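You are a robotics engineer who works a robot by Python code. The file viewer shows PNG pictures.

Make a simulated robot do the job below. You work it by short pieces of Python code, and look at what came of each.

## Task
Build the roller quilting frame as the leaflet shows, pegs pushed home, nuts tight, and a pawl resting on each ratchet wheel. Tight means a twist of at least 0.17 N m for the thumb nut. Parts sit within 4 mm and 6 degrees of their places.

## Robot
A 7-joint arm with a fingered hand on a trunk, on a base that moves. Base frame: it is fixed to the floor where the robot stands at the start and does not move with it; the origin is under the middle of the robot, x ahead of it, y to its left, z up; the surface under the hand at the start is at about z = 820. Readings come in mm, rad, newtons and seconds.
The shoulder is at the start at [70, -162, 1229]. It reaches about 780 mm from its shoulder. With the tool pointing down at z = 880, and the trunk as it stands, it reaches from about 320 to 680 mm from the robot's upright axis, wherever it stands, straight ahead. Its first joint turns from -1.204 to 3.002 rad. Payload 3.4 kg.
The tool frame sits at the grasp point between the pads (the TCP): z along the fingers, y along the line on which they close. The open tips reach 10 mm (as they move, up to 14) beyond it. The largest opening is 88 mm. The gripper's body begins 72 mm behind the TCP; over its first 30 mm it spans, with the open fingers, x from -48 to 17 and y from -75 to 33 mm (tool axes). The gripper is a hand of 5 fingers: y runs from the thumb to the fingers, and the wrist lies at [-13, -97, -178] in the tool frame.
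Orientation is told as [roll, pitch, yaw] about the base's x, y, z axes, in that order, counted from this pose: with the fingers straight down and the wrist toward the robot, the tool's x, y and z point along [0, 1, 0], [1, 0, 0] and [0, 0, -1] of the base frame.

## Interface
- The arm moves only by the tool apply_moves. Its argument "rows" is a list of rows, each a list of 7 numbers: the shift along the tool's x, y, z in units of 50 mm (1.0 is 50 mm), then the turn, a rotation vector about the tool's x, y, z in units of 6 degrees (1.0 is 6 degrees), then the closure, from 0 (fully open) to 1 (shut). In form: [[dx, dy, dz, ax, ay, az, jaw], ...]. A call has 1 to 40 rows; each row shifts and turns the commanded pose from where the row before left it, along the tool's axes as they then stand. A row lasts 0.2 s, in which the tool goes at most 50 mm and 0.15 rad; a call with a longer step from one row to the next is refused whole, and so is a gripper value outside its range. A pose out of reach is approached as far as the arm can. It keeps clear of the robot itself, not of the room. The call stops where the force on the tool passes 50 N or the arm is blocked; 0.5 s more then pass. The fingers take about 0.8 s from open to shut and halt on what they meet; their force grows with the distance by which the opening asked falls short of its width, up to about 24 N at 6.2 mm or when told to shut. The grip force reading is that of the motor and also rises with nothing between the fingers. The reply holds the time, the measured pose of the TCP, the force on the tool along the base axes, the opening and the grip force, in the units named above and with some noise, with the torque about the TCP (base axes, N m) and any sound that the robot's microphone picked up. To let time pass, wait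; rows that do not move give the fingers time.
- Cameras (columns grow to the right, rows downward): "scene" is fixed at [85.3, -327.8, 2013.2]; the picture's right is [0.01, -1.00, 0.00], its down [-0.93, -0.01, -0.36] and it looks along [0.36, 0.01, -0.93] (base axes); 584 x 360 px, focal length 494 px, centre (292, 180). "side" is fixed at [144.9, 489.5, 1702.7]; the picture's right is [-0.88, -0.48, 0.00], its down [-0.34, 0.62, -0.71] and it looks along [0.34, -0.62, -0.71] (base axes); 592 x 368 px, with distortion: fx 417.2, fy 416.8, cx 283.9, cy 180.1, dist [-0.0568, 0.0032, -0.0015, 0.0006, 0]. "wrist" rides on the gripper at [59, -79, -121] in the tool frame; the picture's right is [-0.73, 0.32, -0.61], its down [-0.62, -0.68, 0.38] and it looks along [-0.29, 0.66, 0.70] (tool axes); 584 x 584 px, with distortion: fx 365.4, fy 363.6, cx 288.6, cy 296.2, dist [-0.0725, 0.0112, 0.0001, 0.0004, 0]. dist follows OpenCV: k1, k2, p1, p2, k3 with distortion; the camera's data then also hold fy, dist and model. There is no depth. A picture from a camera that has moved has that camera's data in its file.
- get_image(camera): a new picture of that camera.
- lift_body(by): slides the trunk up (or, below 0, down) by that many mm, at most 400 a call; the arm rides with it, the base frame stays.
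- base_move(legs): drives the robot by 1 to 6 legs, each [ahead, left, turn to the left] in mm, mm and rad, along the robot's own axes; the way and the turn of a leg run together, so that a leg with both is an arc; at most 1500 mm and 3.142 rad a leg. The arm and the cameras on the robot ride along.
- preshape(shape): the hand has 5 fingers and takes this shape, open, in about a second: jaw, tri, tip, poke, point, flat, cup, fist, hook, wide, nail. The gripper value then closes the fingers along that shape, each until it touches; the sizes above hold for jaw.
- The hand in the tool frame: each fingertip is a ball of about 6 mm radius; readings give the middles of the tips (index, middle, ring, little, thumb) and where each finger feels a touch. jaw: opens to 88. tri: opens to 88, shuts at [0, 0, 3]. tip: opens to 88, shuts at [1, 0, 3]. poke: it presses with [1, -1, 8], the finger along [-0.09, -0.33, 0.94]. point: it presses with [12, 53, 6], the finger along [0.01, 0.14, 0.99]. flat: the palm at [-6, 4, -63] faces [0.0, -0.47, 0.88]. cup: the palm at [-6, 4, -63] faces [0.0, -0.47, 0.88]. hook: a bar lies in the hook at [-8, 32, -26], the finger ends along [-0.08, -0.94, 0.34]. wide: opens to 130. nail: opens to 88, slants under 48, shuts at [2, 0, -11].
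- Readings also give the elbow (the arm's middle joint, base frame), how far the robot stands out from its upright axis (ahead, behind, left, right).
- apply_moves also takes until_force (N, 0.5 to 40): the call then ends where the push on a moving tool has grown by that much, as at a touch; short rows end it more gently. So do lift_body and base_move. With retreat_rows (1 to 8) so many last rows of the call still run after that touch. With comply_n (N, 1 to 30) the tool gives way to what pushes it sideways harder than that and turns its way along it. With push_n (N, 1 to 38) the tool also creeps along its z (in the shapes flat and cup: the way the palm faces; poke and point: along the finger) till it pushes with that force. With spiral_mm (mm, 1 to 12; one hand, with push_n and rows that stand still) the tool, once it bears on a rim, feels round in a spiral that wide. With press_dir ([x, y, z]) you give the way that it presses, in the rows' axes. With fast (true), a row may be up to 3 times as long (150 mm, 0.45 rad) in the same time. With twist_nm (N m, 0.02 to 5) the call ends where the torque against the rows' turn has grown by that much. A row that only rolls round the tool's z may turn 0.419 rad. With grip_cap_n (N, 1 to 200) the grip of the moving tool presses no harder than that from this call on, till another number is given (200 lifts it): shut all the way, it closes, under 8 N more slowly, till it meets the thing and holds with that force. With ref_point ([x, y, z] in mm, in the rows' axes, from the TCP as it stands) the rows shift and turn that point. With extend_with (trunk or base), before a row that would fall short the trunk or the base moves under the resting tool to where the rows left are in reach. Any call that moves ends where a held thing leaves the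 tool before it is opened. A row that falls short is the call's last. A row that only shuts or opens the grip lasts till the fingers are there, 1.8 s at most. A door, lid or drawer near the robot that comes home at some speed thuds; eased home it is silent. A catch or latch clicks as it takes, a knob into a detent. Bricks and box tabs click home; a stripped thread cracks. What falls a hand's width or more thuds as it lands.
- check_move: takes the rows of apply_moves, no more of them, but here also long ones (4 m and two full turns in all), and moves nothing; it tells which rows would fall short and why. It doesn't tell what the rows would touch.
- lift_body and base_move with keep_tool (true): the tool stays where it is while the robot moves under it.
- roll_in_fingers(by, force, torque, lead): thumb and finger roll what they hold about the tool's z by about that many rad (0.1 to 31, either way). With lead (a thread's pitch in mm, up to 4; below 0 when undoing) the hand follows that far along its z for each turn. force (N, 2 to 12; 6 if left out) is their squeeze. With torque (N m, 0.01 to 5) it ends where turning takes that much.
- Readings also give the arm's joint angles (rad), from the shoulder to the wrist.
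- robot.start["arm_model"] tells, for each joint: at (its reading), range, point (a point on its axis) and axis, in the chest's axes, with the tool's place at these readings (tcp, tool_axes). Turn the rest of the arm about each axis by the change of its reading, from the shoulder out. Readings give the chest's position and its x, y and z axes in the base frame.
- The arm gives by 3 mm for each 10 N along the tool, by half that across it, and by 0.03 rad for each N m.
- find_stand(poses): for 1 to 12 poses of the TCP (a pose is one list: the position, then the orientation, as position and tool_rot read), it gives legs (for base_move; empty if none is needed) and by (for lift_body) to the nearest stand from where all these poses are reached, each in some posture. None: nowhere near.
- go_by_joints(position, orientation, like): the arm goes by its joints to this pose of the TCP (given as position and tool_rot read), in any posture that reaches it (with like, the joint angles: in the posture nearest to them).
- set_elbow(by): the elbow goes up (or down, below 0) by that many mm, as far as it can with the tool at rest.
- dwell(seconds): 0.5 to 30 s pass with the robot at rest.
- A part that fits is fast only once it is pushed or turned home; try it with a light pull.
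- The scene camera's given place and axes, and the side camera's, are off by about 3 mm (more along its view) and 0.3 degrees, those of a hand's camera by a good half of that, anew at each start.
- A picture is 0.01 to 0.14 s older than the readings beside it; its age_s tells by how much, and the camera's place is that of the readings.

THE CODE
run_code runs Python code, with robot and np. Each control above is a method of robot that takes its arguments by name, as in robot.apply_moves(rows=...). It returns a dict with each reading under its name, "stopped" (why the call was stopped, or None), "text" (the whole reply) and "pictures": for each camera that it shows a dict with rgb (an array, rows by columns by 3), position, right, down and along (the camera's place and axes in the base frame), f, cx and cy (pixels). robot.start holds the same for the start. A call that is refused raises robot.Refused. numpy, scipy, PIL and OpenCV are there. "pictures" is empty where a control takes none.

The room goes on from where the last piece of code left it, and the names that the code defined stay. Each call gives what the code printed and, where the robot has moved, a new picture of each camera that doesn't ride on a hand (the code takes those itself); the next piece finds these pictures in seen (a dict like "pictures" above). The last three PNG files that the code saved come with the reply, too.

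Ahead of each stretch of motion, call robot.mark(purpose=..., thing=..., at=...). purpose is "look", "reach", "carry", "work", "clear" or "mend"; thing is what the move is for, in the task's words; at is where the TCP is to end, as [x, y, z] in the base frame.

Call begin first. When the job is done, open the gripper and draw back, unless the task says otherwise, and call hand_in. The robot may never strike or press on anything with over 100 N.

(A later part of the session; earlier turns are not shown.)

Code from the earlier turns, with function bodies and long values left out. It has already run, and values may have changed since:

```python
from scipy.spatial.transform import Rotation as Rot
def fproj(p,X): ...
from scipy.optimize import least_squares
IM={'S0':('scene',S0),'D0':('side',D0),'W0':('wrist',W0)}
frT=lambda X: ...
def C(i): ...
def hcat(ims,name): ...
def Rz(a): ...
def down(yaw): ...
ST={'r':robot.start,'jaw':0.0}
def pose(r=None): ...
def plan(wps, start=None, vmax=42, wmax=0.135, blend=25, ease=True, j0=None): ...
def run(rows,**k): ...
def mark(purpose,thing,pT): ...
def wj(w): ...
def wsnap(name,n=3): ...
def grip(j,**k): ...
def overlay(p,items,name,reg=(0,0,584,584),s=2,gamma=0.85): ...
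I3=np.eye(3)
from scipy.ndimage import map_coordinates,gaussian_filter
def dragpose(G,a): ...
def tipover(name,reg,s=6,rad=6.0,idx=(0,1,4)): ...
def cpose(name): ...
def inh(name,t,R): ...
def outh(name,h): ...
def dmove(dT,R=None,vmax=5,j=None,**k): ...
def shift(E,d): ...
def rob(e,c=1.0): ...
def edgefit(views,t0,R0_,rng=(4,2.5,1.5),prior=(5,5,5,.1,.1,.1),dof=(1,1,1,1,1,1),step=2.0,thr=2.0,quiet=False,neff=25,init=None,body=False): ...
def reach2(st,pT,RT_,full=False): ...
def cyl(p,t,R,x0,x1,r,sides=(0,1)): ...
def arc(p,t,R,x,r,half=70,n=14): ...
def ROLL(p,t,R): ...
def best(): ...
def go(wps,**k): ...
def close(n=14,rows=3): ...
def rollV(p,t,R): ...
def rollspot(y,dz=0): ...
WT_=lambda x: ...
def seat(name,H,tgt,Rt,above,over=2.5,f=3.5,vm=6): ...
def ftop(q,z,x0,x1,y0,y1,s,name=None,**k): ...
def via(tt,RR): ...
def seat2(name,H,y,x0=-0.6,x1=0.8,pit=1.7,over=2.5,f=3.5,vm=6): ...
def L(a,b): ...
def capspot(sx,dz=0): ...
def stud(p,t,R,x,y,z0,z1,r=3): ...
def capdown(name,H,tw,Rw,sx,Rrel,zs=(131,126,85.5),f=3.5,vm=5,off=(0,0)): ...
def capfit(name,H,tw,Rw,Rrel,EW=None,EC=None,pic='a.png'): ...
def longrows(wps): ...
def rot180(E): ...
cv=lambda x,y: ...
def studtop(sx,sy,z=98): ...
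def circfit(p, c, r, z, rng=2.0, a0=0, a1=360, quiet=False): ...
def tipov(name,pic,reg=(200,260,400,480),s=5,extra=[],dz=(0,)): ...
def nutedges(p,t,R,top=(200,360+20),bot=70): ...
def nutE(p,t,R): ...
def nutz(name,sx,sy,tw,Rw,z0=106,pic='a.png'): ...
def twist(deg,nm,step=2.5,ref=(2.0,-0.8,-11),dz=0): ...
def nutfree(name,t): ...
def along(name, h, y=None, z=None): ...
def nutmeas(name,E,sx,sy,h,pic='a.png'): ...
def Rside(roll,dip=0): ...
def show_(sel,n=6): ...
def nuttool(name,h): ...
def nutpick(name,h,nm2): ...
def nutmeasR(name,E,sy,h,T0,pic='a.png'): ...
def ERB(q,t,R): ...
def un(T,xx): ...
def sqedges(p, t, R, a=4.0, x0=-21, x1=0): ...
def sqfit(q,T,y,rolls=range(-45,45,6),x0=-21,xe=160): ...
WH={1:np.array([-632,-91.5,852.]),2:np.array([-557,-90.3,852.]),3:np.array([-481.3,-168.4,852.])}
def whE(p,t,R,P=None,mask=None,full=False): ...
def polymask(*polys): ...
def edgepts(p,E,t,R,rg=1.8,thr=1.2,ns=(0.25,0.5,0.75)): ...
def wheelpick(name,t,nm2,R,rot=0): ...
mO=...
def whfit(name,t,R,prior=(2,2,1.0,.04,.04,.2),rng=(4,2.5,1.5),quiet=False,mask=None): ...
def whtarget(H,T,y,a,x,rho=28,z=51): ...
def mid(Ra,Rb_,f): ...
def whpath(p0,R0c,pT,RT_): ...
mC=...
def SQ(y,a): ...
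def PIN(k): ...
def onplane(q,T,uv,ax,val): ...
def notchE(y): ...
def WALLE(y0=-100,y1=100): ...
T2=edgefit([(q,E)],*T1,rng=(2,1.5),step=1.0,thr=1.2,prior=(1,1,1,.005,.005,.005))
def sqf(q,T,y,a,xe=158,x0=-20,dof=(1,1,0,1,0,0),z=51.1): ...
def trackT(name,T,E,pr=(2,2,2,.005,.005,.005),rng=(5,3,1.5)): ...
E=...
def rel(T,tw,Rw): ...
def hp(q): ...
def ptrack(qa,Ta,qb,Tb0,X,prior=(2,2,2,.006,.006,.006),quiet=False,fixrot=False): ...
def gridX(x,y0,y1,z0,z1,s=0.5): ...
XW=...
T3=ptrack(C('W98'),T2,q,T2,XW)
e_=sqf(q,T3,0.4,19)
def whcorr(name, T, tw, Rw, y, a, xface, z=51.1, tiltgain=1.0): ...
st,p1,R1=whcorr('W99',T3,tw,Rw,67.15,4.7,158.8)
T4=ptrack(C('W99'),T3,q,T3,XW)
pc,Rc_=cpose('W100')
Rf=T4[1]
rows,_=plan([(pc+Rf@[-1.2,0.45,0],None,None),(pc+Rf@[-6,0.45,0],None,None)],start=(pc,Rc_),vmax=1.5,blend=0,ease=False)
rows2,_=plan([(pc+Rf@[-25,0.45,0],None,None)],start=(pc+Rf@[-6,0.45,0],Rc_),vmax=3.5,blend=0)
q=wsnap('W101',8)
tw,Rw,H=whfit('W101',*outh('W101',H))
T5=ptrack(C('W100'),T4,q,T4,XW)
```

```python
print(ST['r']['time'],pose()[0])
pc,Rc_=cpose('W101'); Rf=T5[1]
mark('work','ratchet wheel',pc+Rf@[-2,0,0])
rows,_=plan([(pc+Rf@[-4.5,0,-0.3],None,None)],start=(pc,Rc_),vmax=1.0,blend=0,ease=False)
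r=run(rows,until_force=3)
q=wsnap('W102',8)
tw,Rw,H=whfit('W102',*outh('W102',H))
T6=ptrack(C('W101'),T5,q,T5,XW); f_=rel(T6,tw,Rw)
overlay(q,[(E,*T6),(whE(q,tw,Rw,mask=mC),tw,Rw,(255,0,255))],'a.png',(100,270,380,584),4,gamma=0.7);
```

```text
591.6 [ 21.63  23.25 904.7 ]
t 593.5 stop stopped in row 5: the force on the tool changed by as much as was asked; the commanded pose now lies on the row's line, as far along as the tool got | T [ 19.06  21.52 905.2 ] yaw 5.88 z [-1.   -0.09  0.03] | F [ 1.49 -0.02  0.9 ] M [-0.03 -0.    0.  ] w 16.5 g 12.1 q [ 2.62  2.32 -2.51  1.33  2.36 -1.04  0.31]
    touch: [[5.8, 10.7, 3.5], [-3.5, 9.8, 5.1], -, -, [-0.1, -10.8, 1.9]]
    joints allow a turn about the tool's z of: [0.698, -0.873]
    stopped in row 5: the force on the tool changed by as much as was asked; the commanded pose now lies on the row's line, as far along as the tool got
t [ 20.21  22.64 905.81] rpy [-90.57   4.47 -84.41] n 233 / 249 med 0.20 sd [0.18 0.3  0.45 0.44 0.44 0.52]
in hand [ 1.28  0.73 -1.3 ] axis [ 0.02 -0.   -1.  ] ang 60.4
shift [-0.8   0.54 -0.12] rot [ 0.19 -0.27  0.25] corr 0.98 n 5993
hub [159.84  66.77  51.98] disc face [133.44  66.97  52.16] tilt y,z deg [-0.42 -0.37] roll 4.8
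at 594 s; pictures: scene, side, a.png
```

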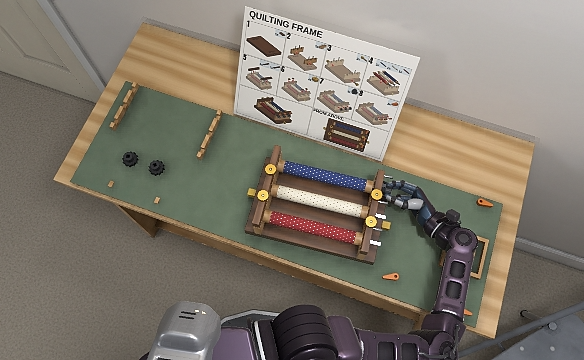

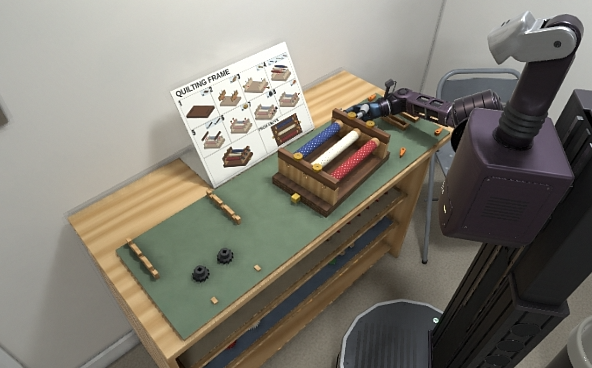

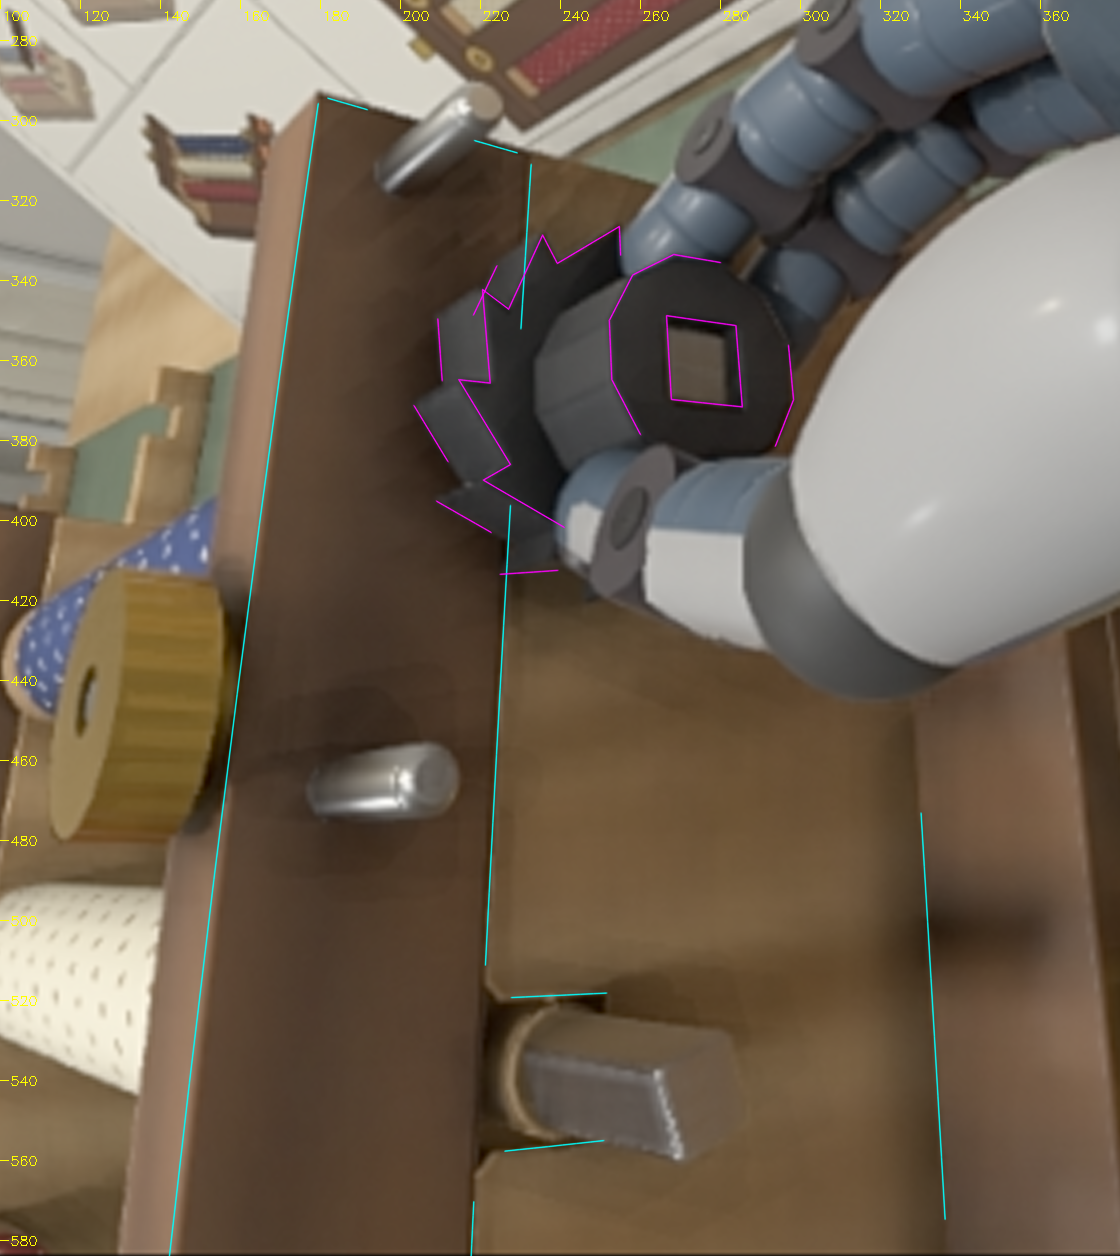

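```python
TF=T6
p0,R0c=best(); Rf=TF[1]
pH=np.array([-557,-90.3,896.]); RH=down(85); pH=pH-RH@[0,2,0]
def backpath(p0,R0c,pH,RH):
    return [(p0+Rf@[28,0,0],None,None),(p0+Rf@[45,-10,50],None,None),([-20,(p0[1]-110)/2,1020],mid(R0c,RH,0.15),None),([-300,-110,1020],mid(R0c,RH,0.65),None),([pH[0]+50,pH[1],975],mid(R0c,RH,0.95),None),(pH+[0,0,25],RH,None),(pH,None,None)]
rows,ps=plan(backpath(p0,R0c,pH,RH),start=(p0,R0c),j0=wj(40))
print(len(rows),robot.check_move(rows=rows[:40])['text'].split('\n')[0])
for p_,R_,j_ in ps[::2]: print(p_.round(0),R_[:,2].round(2))
for nm in ['W93','W94','W95','W96']:
    if nm in IM: print(nm,cpose(nm)[0],IM[nm][1]['r']['width'])
```

```text
23 every row is in reach
[ 37.  23. 907.] [-1.   -0.09  0.03]
[ 51.   7. 965.] [-0.99 -0.12  0.  ]
[  -4.  -33. 1008.] [-0.96 -0.25 -0.12]
[ -66.  -55. 1020.] [-0.9  -0.36 -0.27]
[-130.  -70. 1020.] [-0.79 -0.43 -0.43]
[-194.  -85. 1020.] [-0.67 -0.46 -0.59]
[-258. -100. 1020.] [-0.52 -0.44 -0.73]
[-327. -107. 1014.] [-0.37 -0.37 -0.85]
[-405. -100.  997.] [-0.22 -0.26 -0.94]
[-483.  -93.  980.] [-0.09 -0.12 -0.99]
[-544.  -90.  932.] [-0.01 -0.02 -1.  ]
[-555.  -90.  896.] [ 0.  0. -1.]
W93 [-483.19 -165.51  886.1 ] 38.1
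W94 [-482.35 -167.03  848.13] 36.1
W95 [-480.94 -166.98  849.59] 20.7
W96 [-482.45 -168.16  851.6 ] 16.9
at 594 s; pictures: scene, side
```

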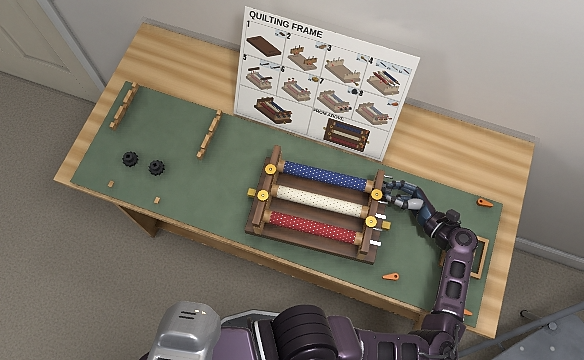

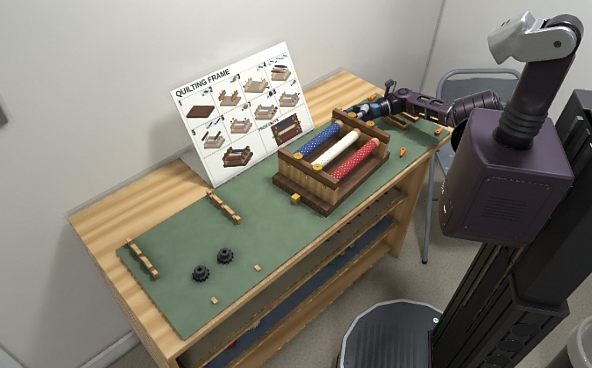

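```python
mark('clear','ratchet wheel',p0+Rf@[32,0,0])
grip(wj(38))
r=go([(p0+Rf@[32,0,2],R0c,None)],vmax=16,until_force=4)
q=wsnap('W103',8)
T7=ptrack(C('W102'),T6,q,T6,XW)
t_,R_,_=whfit('W103',tw+T7[0]-T6[0],Rw,prior=(2,2,2,.05,.05,.2),mask=lambda u,v:u>238); rel(T7,t_,R_); sqf(q,T7,0.3,20)
overlay(q,[(E,*T7),(whE(q,t_,R_),t_,R_,(255,0,255))],'a.png',(100,270,380,584),4,gamma=0.7);
```

```text
t 595.0 stop None | T [ 18.95  22.43 904.6 ] yaw 6.00 z [-0.99 -0.09  0.03] | F [-0.19  0.25  0.  ] M [ 0.03  0.02 -0.02] w 37.6 g 0.0 q [ 2.62  2.32 -2.51  1.33  2.36 -1.04  0.32]
    mean force: [-0.39, -0.91, 0.15]
    joints allow a turn about the tool's z of: [0.698, -0.873]
t 596.8 stop None | T [ 50.79  23.07 907.3 ] yaw 5.88 z [-1.   -0.09  0.03] | F [-0.03 -0.54  0.4 ] M [ 0.   -0.03 -0.05] w 37.6 g 0.0 q [ 2.62  2.29 -2.47  1.2   2.38 -1.15  0.27]
    joints allow a turn about the tool's z of: [0.698, -0.524]
shift [ 0.42  1.34 -0.08] rot [-0.12  0.22 -0.03] corr 0.95 n 6047
t [ 22.2   23.88 906.11] rpy [-89.87   2.21 -84.45] n 217 / 235 med 0.29 sd [0.25 0.43 0.87 0.51 0.54 0.54]
in hand [-1.31  1.86 28.37] axis [ 0.03 -0.01 -1.  ] ang 62.5
hub [161.55  66.48  52.54] disc face [135.15  66.7   52.28] tilt y,z deg [-0.48  0.55] roll 2.7
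end [157.92  -0.01  51.1 ] roll 22.0
at 597 s; pictures: scene, side, a.png
```

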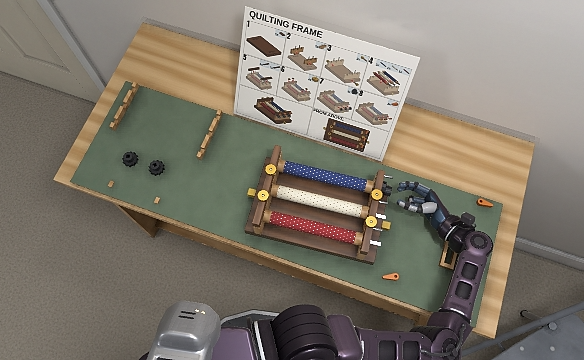

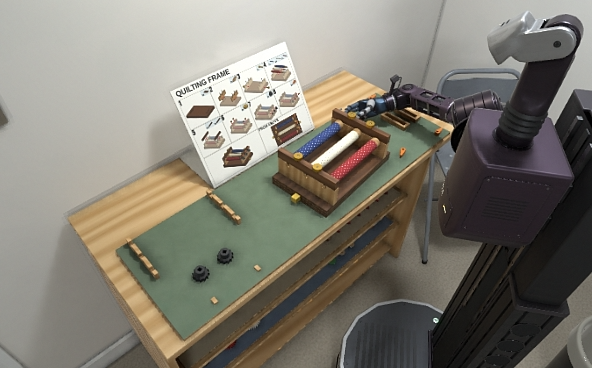

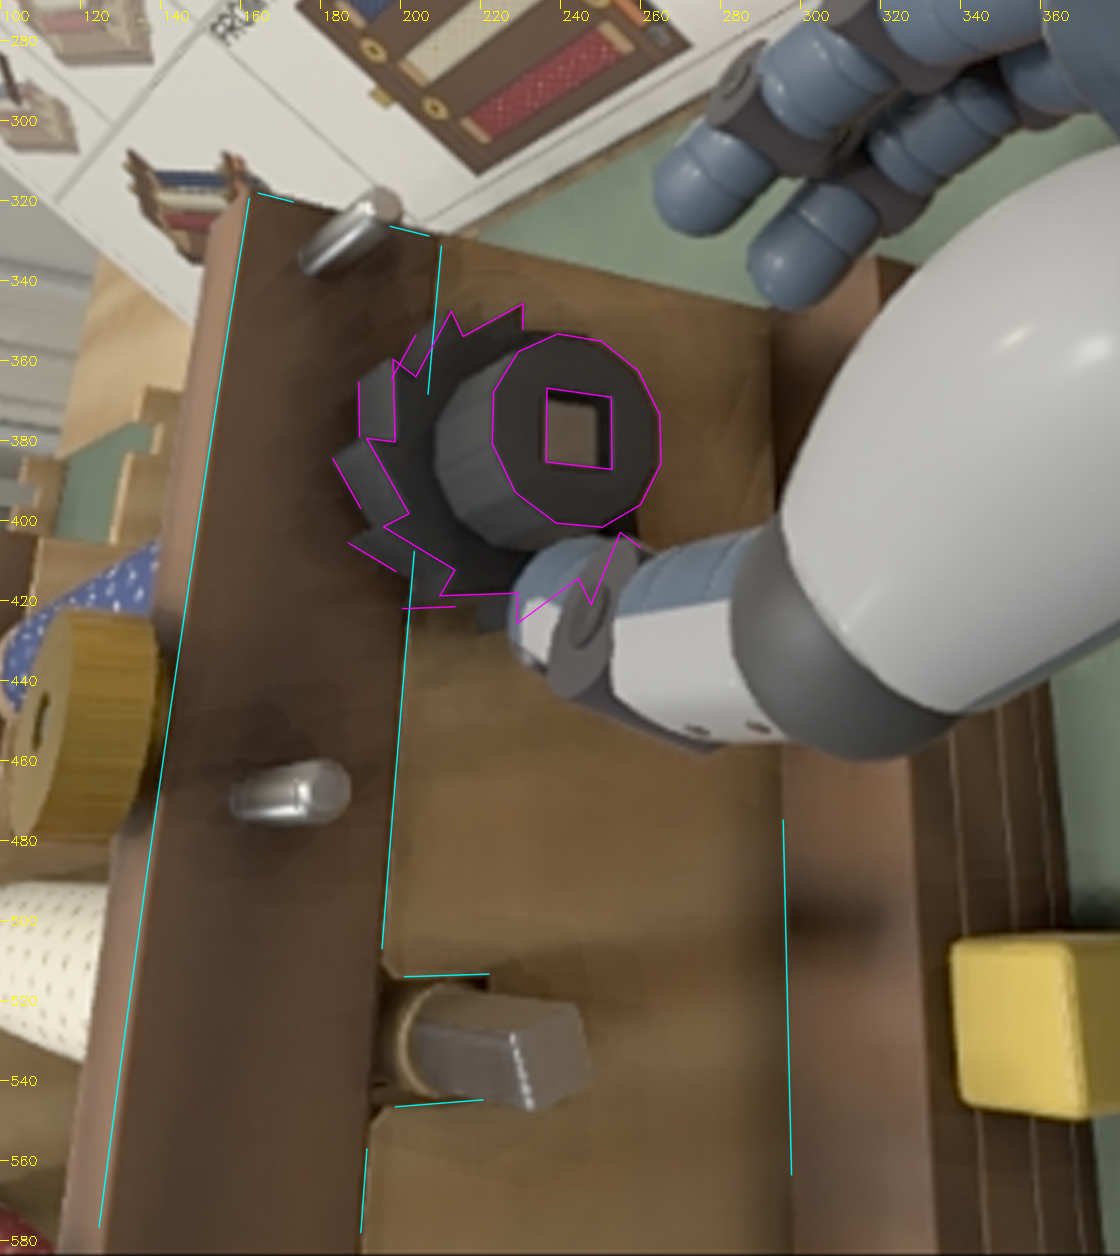

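```python
TF=T7
p0,R0c=best(); pH[2]=888
mark('reach','ratchet wheel',[pH[0],pH[1],851])
r=go(backpath(p0,R0c,pH,RH)[1:])
q=wsnap('W104',5)
def whsearch(name,t,phi,rng=7,mask=None,ph=range(-8,9,4)):
    q=C(name); img=np.sqrt(gaussian_filter(q['rgbf'],(0.9,0.9,0))+4)*16; gy,gx=np.gradient(img,axis=(0,1)); G_=np.sqrt(np.sqrt((gx**2+gy**2).sum(2)))
    b=None
    for dphi in ph:
        R=Rz(phi+dphi); E=whE(q,t,R,mask=mask); X=np.concatenate([e[0]+np.linspace(0.1,.9,4)[:,None]*(e[1]-e[0]) for e in E])@R.T
        for dx in np.arange(-rng,rng+.1,.7):
            for dy in np.arange(-rng,rng+.1,.7):
                u,v=fproj(q,frT(X+t+[dx,dy,0])); s=map_coordinates(G_,[v,u],order=1).mean()
                if b is None or s>b[0]: b=(s,t+[dx,dy,0],R)
    return b[1],b[2]
t,R=whsearch('W104',WH[2],42,mask=mO)
t,R,h=whfit('W104',t,R,mask=mO,prior=(2,2,1.0,.01,.01,.2))
overlay(q,[(whE(q,t,R,mask=mO),t,R)],'a.png',(150,270,370,490),4.5,gamma=0.6);
```

```text
t 602.3 stop None | T [-554.4   -91.12  884.6 ] yaw 85.18 z [ 0.  0. -1.] | F [-0.41 -0.04 -0.6 ] M [ 0.01  0.   -0.01] w 37.3 g 0.0 q [ 1.59  0.16 -2.05  1.18  1.66 -0.5   0.18]
    joints allow a turn about the tool's z of: [0.0, 0.0]
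t [-558.49  -89.01  851.81] rpy [ 0.05  0.29 41.49] n 291 / 314 med 0.23 sd [0.11 0.35 0.58 0.39 0.37 0.49]
in hand [-1.58  3.21 33.53] axis [-0.01 -0.01 -1.  ] ang 43.6
at 602 s; pictures: scene, side, a.png
```

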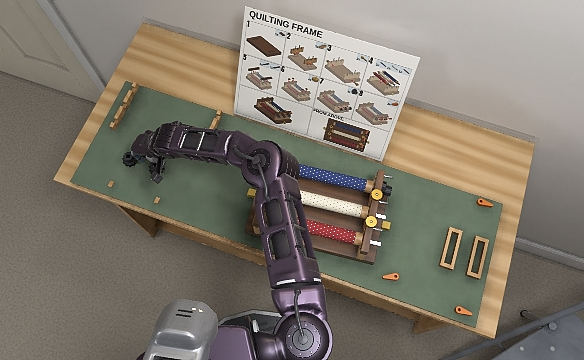

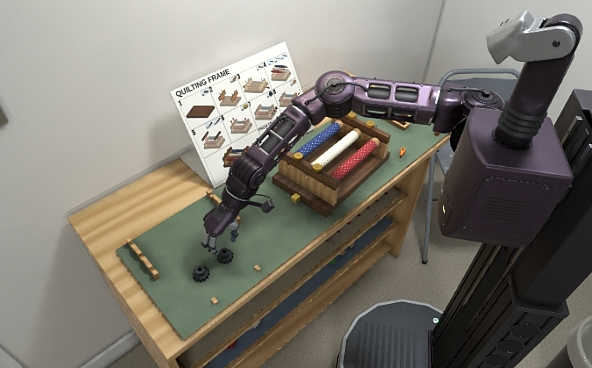

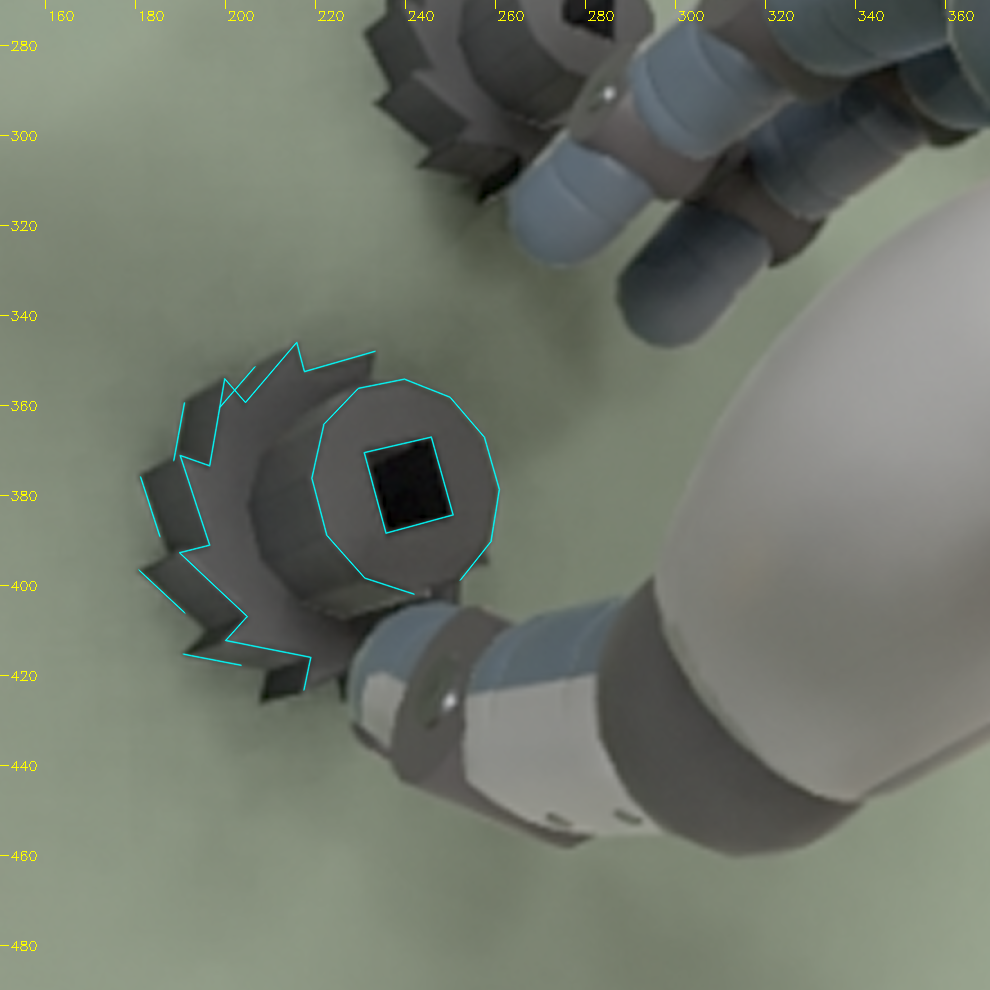

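```python
def wheeldown(name,t,tgt=(0.5,1.6,0.5),rot=0):
    h=inh(name,t,I3)[0]; d=h-np.array(tgt)
    fr=[(0.6,0.2),(0.4,0.3),(0,0.25),(0,0.16),(0,0.09)]
    rows=[[float(d[0]*a/50),float(d[1]*a/50),float(d[2]*b/50),0,0,float(-rot*a/6),ST['jaw']] for a,b in fr]
    tx=robot.check_move(rows=rows)['text'].split('\n')[0]; print(tx)
    if 'every row' not in tx: raise Exception(tx)
    return run(rows,until_force=3)
r=wheeldown('W104',t)
q=wsnap('W105',5)
t,R=whsearch('W105',t,41.5,rng=3,mask=mO,ph=[0])
t,R,h=whfit('W105',t,R,mask=mO,prior=(2,2,1.0,.01,.01,.2))
overlay(q,[(whE(q,t,R,mask=mO),t,R)],'a.png',(150,270,370,490),4.5,gamma=0.6);
```

```text
every row is in reach
t 604.0 stop None | T [-555.22  -88.44  851.4 ] yaw 85.06 z [ 0.  0. -1.] | F [-0.98  0.08  0.  ] M [-0.01  0.02  0.02] w 37.3 g 0.1 q [ 1.5   0.14 -2.04  1.1   1.64 -0.47  0.13]
    joints allow a turn about the tool's z of: [0.0, 0.0]
t [-558.54  -89.51  851.07] rpy [ 0.03  0.24 42.01] n 265 / 278 med 0.25 sd [0.1  0.36 0.5  0.37 0.34 0.52]
in hand [1.13 3.04 0.94] axis [-0.01 -0.01 -1.  ] ang 43.2
at 604 s; pictures: scene, side, a.png
```

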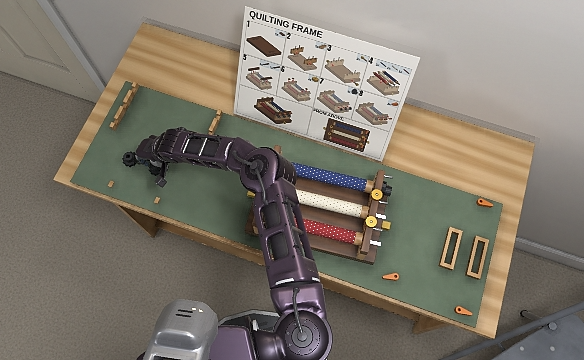

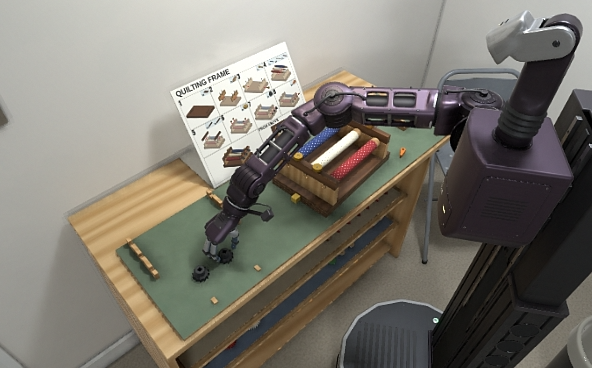

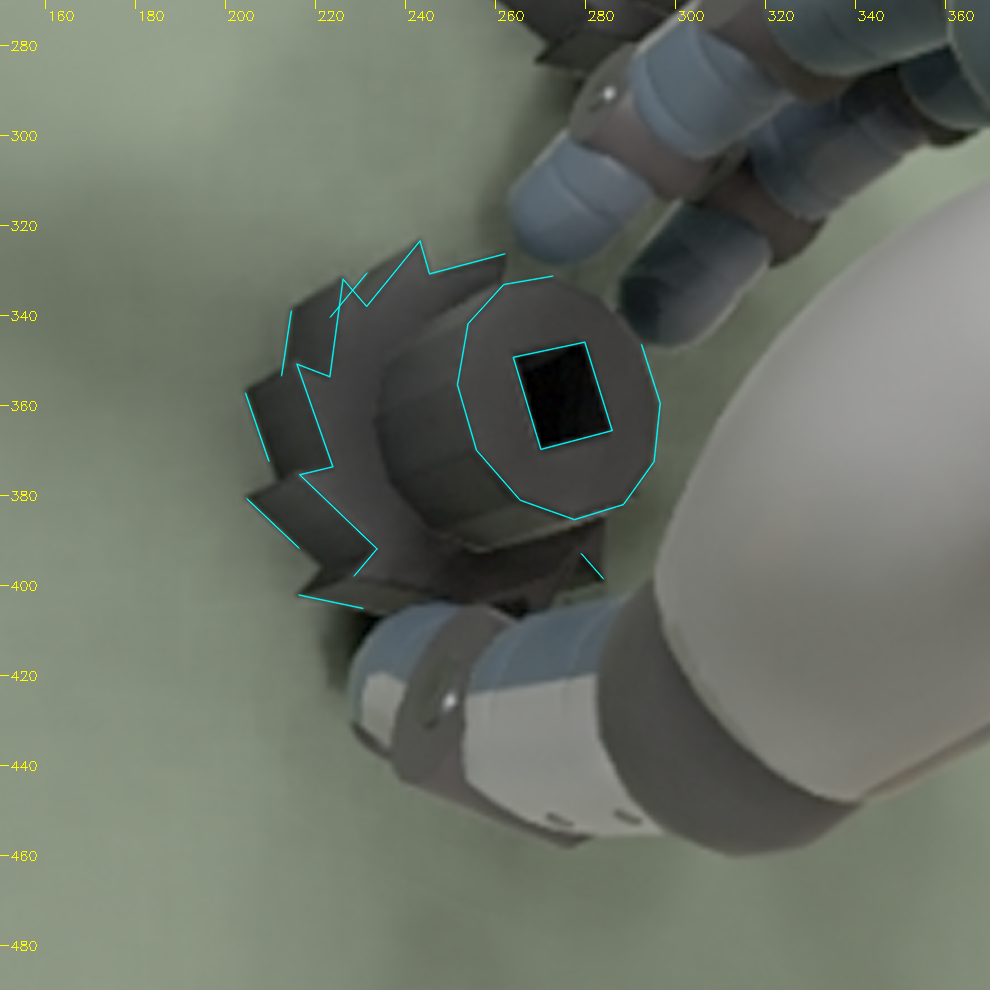

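```python
r=close(12)
q=wsnap('W106',5)
t,R,H=whfit('W106',*outh('W106',(np.array([0.8,2.2,0.7]),h[1])))
overlay(q,[(whE(q,t,R,mask=mC),t,R)],'a.png',(150,270,370,490),4.5,gamma=0.6);
```

```text
t 606.4 stop None | T [-554.73  -89.86  851.8 ] yaw 85.06 z [ 0.  0. -1.] | F [0.97 1.18 0.5 ] M [-0.01  0.01 -0.01] w 12.9 g 9.2 q [ 1.51  0.14 -2.04  1.11  1.64 -0.47  0.14]
    mean force: [0.15, -0.07, 0.47]
    touch: [[7.0, 8.3, 3.9], [-4.0, 7.3, 4.2], -, -, [0.8, -14.0, 3.1]]
    joints allow a turn about the tool's z of: [0.0, 0.0]
[[7.5, 10.7, 4.4], [-7.1, 10.0, 3.2], [-20.7, -5.5, -52.5], [-29.9, -6.1, -57.1], [-0.9, -17.4, 3.4]]
t [-557.1   -90.18  853.03] rpy [ 2.    3.77 48.16] n 111 / 233 med 0.46 sd [0.13 0.44 0.57 0.67 0.5  0.62]
in hand [ 0.65  1.21 -0.97] axis [-0.03 -0.07 -1.  ] ang 37.0
at 606 s; pictures: scene, side, a.png
```

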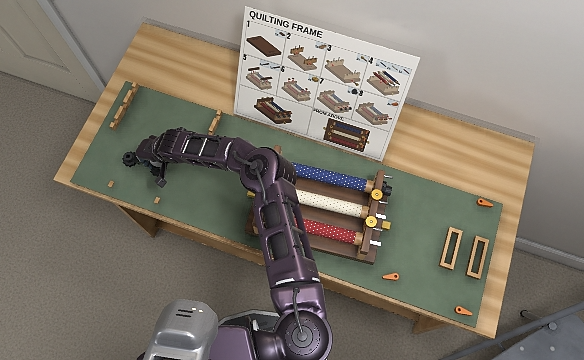

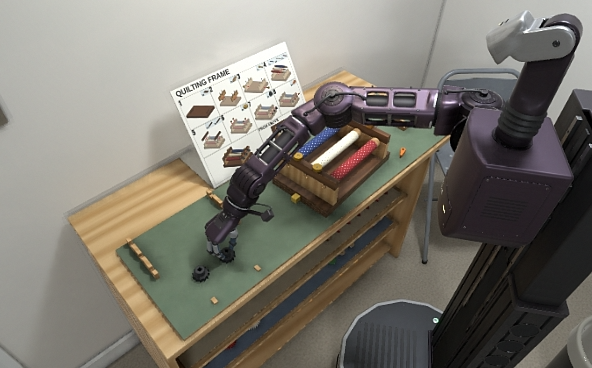

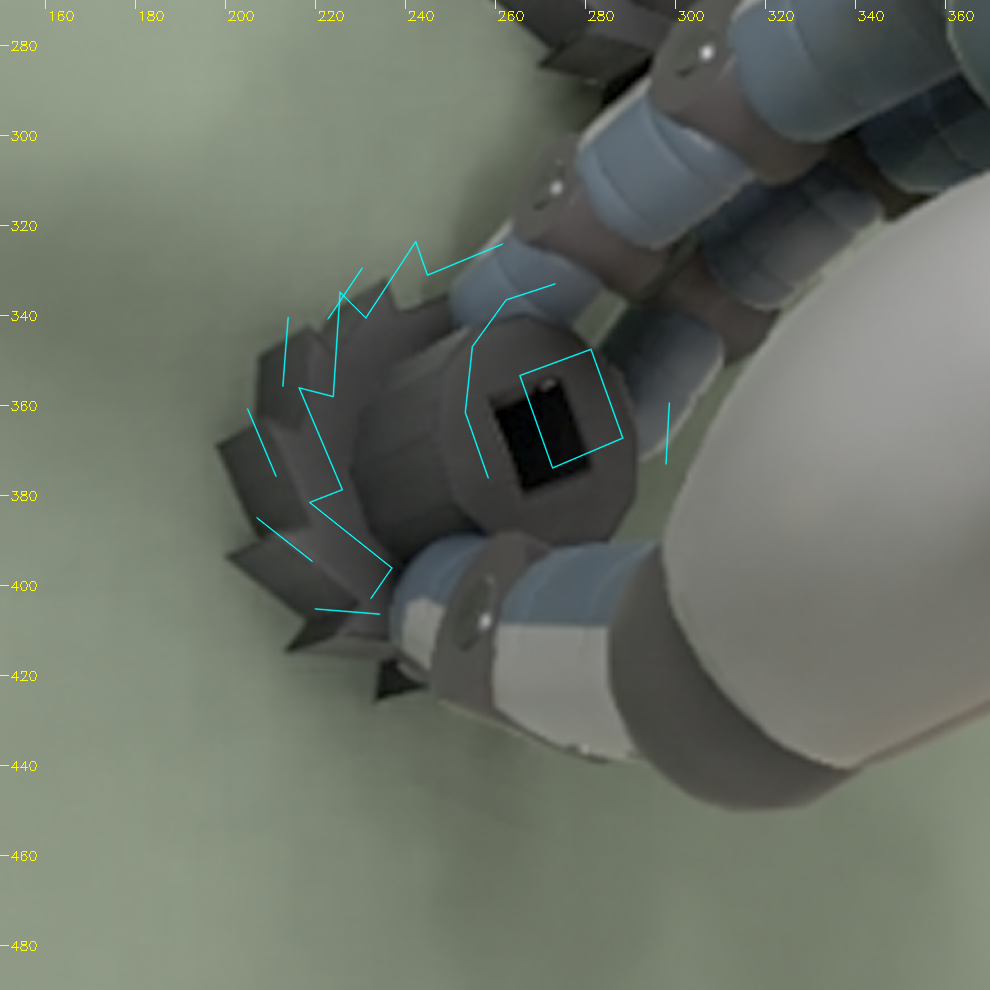

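```python
t0_,_=outh('W106',(np.array([1.5,-1,0.7]),h[1]))
t,R=whsearch('W106',t0_,42,rng=4,mask=mC,ph=[-4,-2,0,2,4])
t,R,H=whfit('W106',t,R)
overlay(q,[(whE(q,t,R,mask=mC),t,R)],'a.png',(150,270,370,490),4.5,gamma=0.6);
pT,RTt,Rw=whtarget(H,TF,0.2,20.5,159+26.4+36,z=51.8); print(pT,Rot.from_matrix(Rside(0).T@RTt).as_rotvec(degrees=True))
p0,R0c=best()
rows,ps=plan(whpath(p0,R0c,pT,RTt)+[(pT+TF[1]@[-63,0,0],None,None)],start=(p0,R0c)); print(len(rows),robot.check_move(rows=rows)['text'].split('\n')[0])
```

```text
t [-553.8   -91.35  851.44] rpy [ 0.15 -0.13 45.92] n 249 / 276 med 0.28 sd [0.11 0.35 0.5  0.49 0.46 0.53]
in hand [ 1.54 -2.17  0.62] axis [ 0. -0. -1.] ang 39.2
[ 89.16 -34.62 903.  ] [ 0.59  0.39 30.72]
25 every row is in reach
at 606 s; pictures: scene, side, a.png
```

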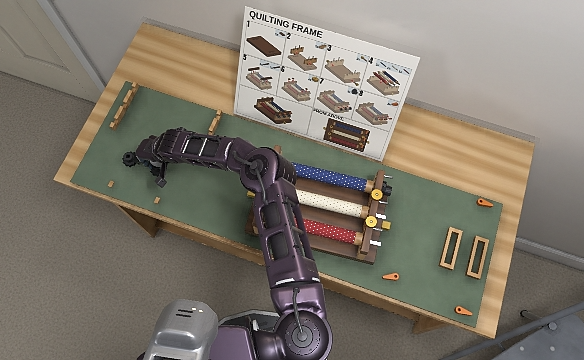

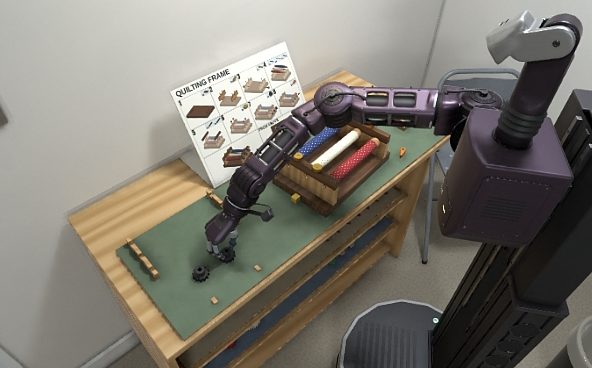

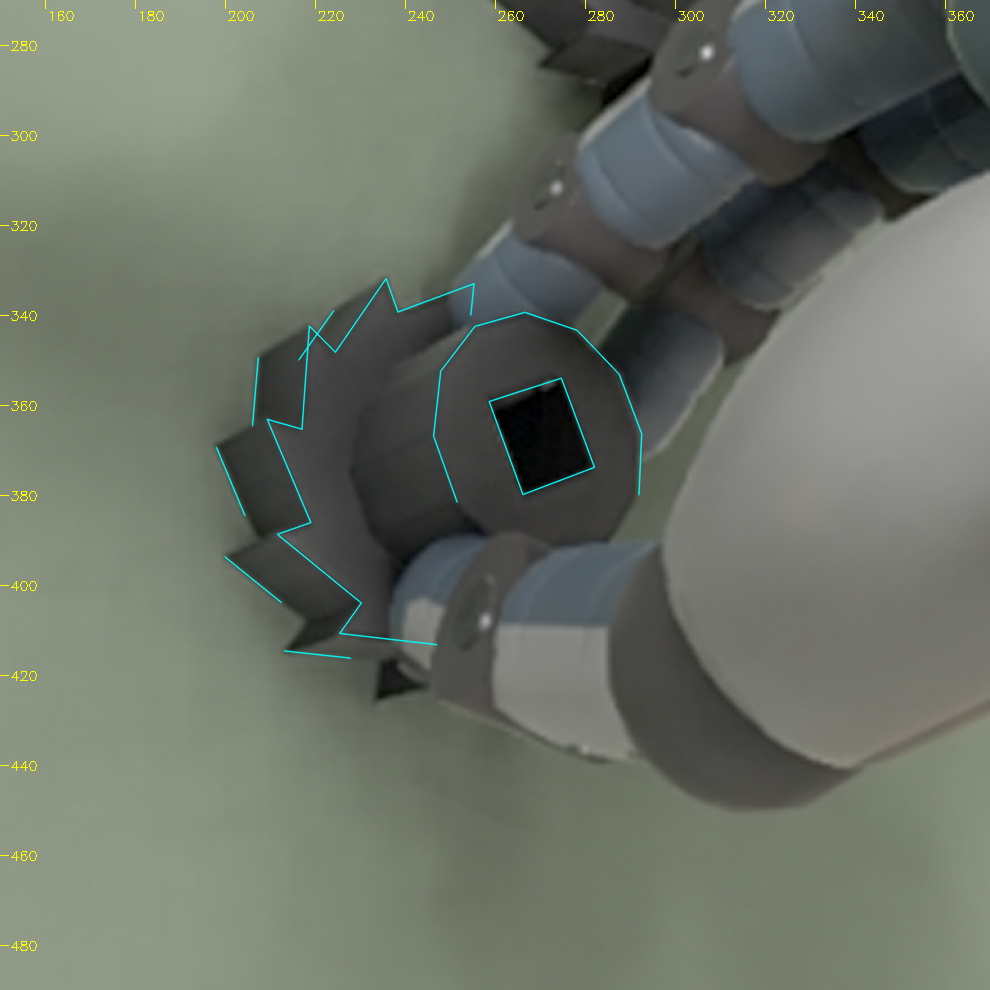

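```python
pT,RTt,Rw=whtarget(H,TF,0.2,20.5,159+26.4+11,z=51.8)
def whpath2(p0,R0c,pT,RT_):
    Rf=TF[1]
    return [(p0+[0,0,35],None,None),([p0[0]+60,p0[1],975],mid(R0c,RT_,0.1),None),([-300,-110,1020],mid(R0c,RT_,0.35),None),([-20,(pT[1]-110)/2,1020],mid(R0c,RT_,0.85),None),(pT+Rf@[35,-5,75],RT_,None),(pT+Rf@[30,0,8],None,None),(pT+Rf@[12,0,0],None,None),(pT,None,None)]
mark('carry','ratchet wheel',pT+TF[1]@[-37,0,0])
rows,ps=plan(whpath2(p0,R0c,pT,RTt),start=(p0,R0c),blend=20)
for p_,R_,j_ in ps[-8:]: print(TF[1].T@(p_+R_@(H[0]+[0,0,26.4])-TF[0]))
rows[0:1]=[[a*0.35 for a in rows[0][:6]]+[1.0],[a*0.65 for a in rows[0][:6]]+[1.0]]
tx=robot.check_move(rows=rows)['text'].split('\n')[0]; print(tx); assert 'every row' in tx
r=run(rows)
q=wsnap('W107',8)
tw,Rw=outh('W107',H)
overlay(q,[(WALLE(),*TF),(PIN(0),*TF),(PIN(-1),*TF),(SQ(-65.7,13),*TF),(whE(q,tw,Rw,mask=mC),tw,Rw,(255,0,255))],'a.png',(80,200,380,584),3.5,gamma=0.7);
```

```text
[ 68.88 -35.   161.58]
[104.32 -28.75 156.32]
[142.7  -19.69 145.13]
[181.28 -10.5  133.83]
[203.37  -3.69 110.53]
[199.27  -0.67  70.61]
[182.13   0.19  53.35]
[170.     0.19  51.85]
every row is in reach
t 612.5 stop None | T [ 65.99 -36.22 904.7 ] yaw 6.45 z [-0.99 -0.11  0.01] | F [ 0.07 -0.82 -0.8 ] M [-0.03  0.02  0.  ] w 11.9 g 12.2 q [ 2.31  2.32 -2.38  1.4   2.48 -1.1   0.29]
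    touch: [[6.8, 8.0, 4.0], [-4.8, 5.5, 3.1], -, -, [1.0, -13.2, 2.7]]
    joints allow a turn about the tool's z of: [1.222, -0.873]
at 612 s; pictures: scene, side, a.png
```

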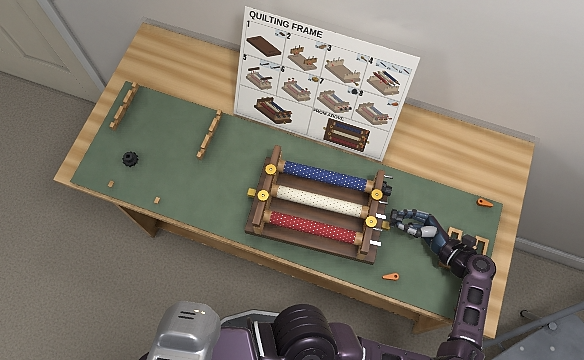

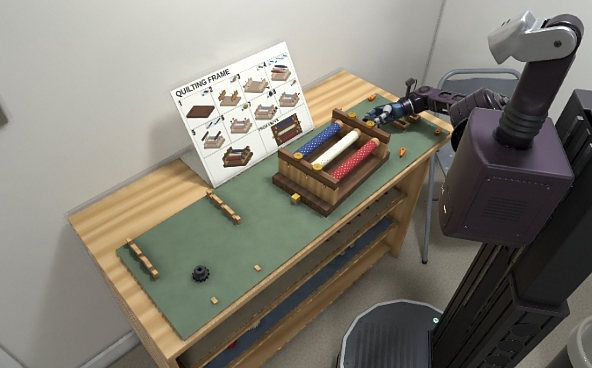

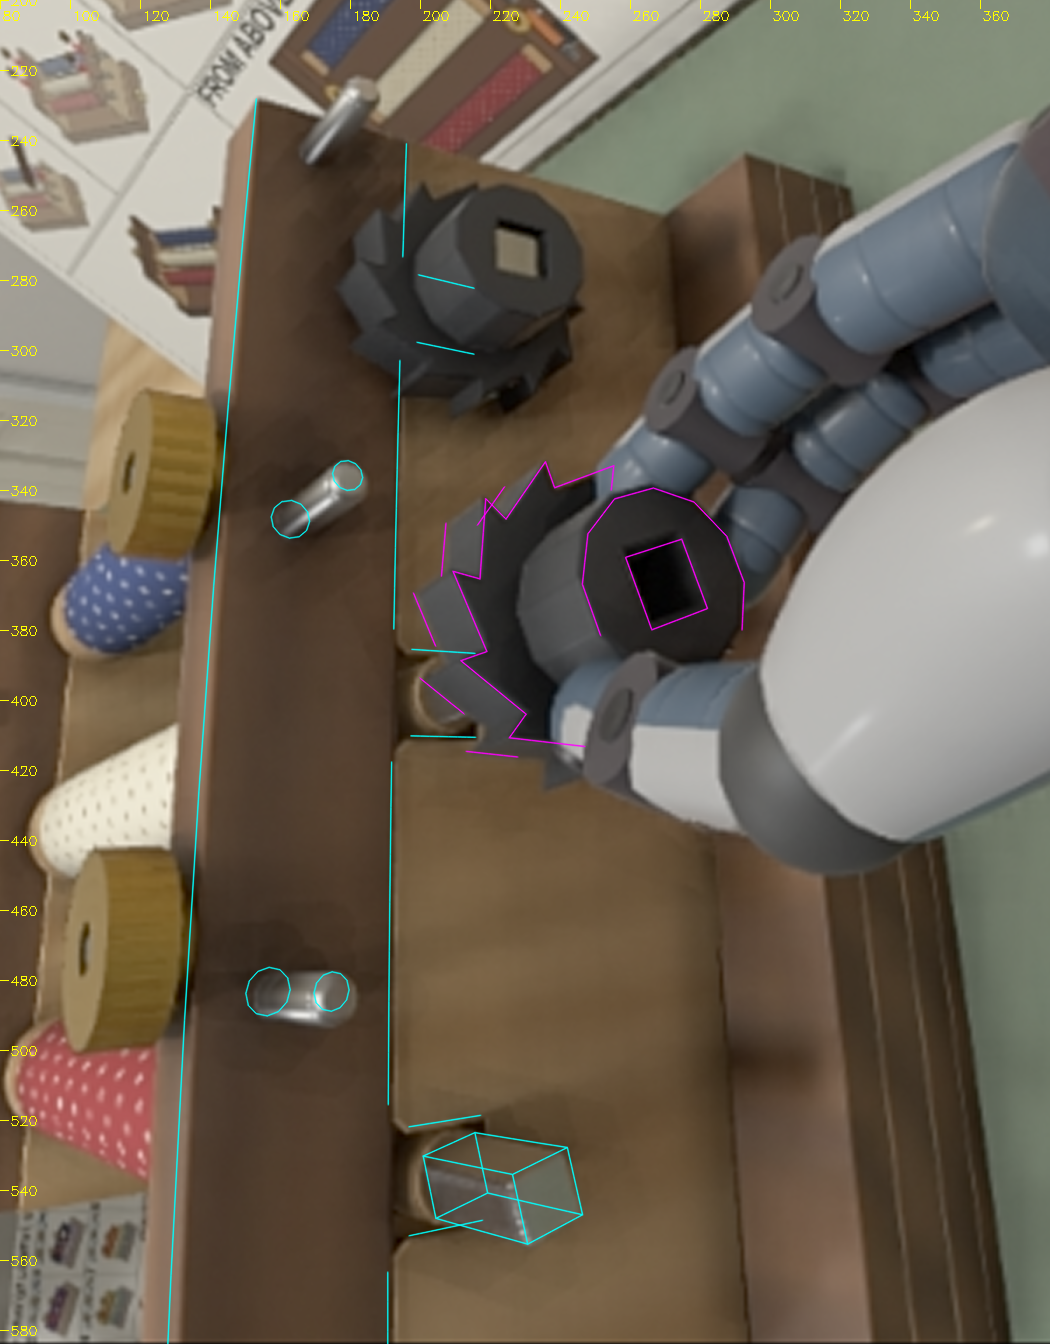

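```python
tw,Rw,H=whfit('W107',tw,Rw)
XP=np.vstack([gridX(133,-18,56,56.5,63),gridX(133,76,98,57,63),gridX(133,-12,95,85.5,89.5),gridX(133,5.5,10,44,57),gridX(133,-10,-5,48,57),gridX(133,57,61.5,50,60),gridX(133,-15,25,-1,5),gridX(133,21,30,77,82),gridX(133,87,93,77,82)])
def sh(T,dy): return (T[0]+T[1]@[0,dy,0],T[1])
Tp=sh(ptrack(C('W99'),T3,q,sh(TF,-66.15),XP),66.15); rel(Tp,tw,Rw); sqf(q,Tp,-65.7,13,xe=159,z=52)
XD=np.vstack([gridX(133,10,42,56.5,63),gridX(133,-18,-7,56.5,63),gridX(133,-12,100,85.5,89.5),gridX(133,-10,-5,48,57),gridX(133,98,101,84,88),gridX(133,97,101.5,45,68),gridX(133,21,30,77,82),gridX(133,87,93,77,82)])
Td=ptrack(C('W103'),T7,q,TF,XD); rel(Td,tw,Rw); e_=sqf(q,Td,-65.7,13,xe=159,z=52)
print('cream in W103, W98:'); sqf(C('W103'),T7,0.3,20,xe=159,z=52); sqf(C('W98'),T2,0.3,20,xe=159,z=52); sqf(C('W98'),T2,67,4,xe=159,z=52)
o=[overlay(q,[(WALLE(),*Tp),e_[2]],None,r_,12,gamma=0.7) for r_ in[(180,365,250,435),(185,505,255,575)]]
hcat(o,'a.png')
```

```text
t [ 63.7 -35.4 907.3] rpy [-89.15  19.04 -80.83] n 255 / 271 med 0.27 sd [0.11 0.34 0.47 0.51 0.44 0.45]
in hand [ 1.98 -1.38  1.03] axis [ 0.04  0.03 -1.  ] ang 40.1
shift [-1.37 -0.63 -1.29] rot [-0.25 -0.15  0.39] corr 0.86 n 5910
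hub [198.2    3.38  54.83] disc face [171.83   2.24  54.31] tilt y,z deg [2.46 1.14] roll 19.8
end [159.91 -65.85  52.  ] roll 21.2
shift [-0.26 -0.6  -0.56] rot [ 0.13  0.21 -0.46] corr 0.86 n 3852
hub [197.21   4.23  54.39] disc face [170.86   2.7   53.72] tilt y,z deg [3.31 1.44] roll 19.3
end [160.04 -65.66  52.  ] roll 20.9
cream in W103, W98:
end [159.52   0.12  52.  ] roll 21.6
end [159.35   0.25  52.  ] roll 20.0
end [159.22  66.69  52.  ] roll 5.4
at 612 s; pictures: a.png
```

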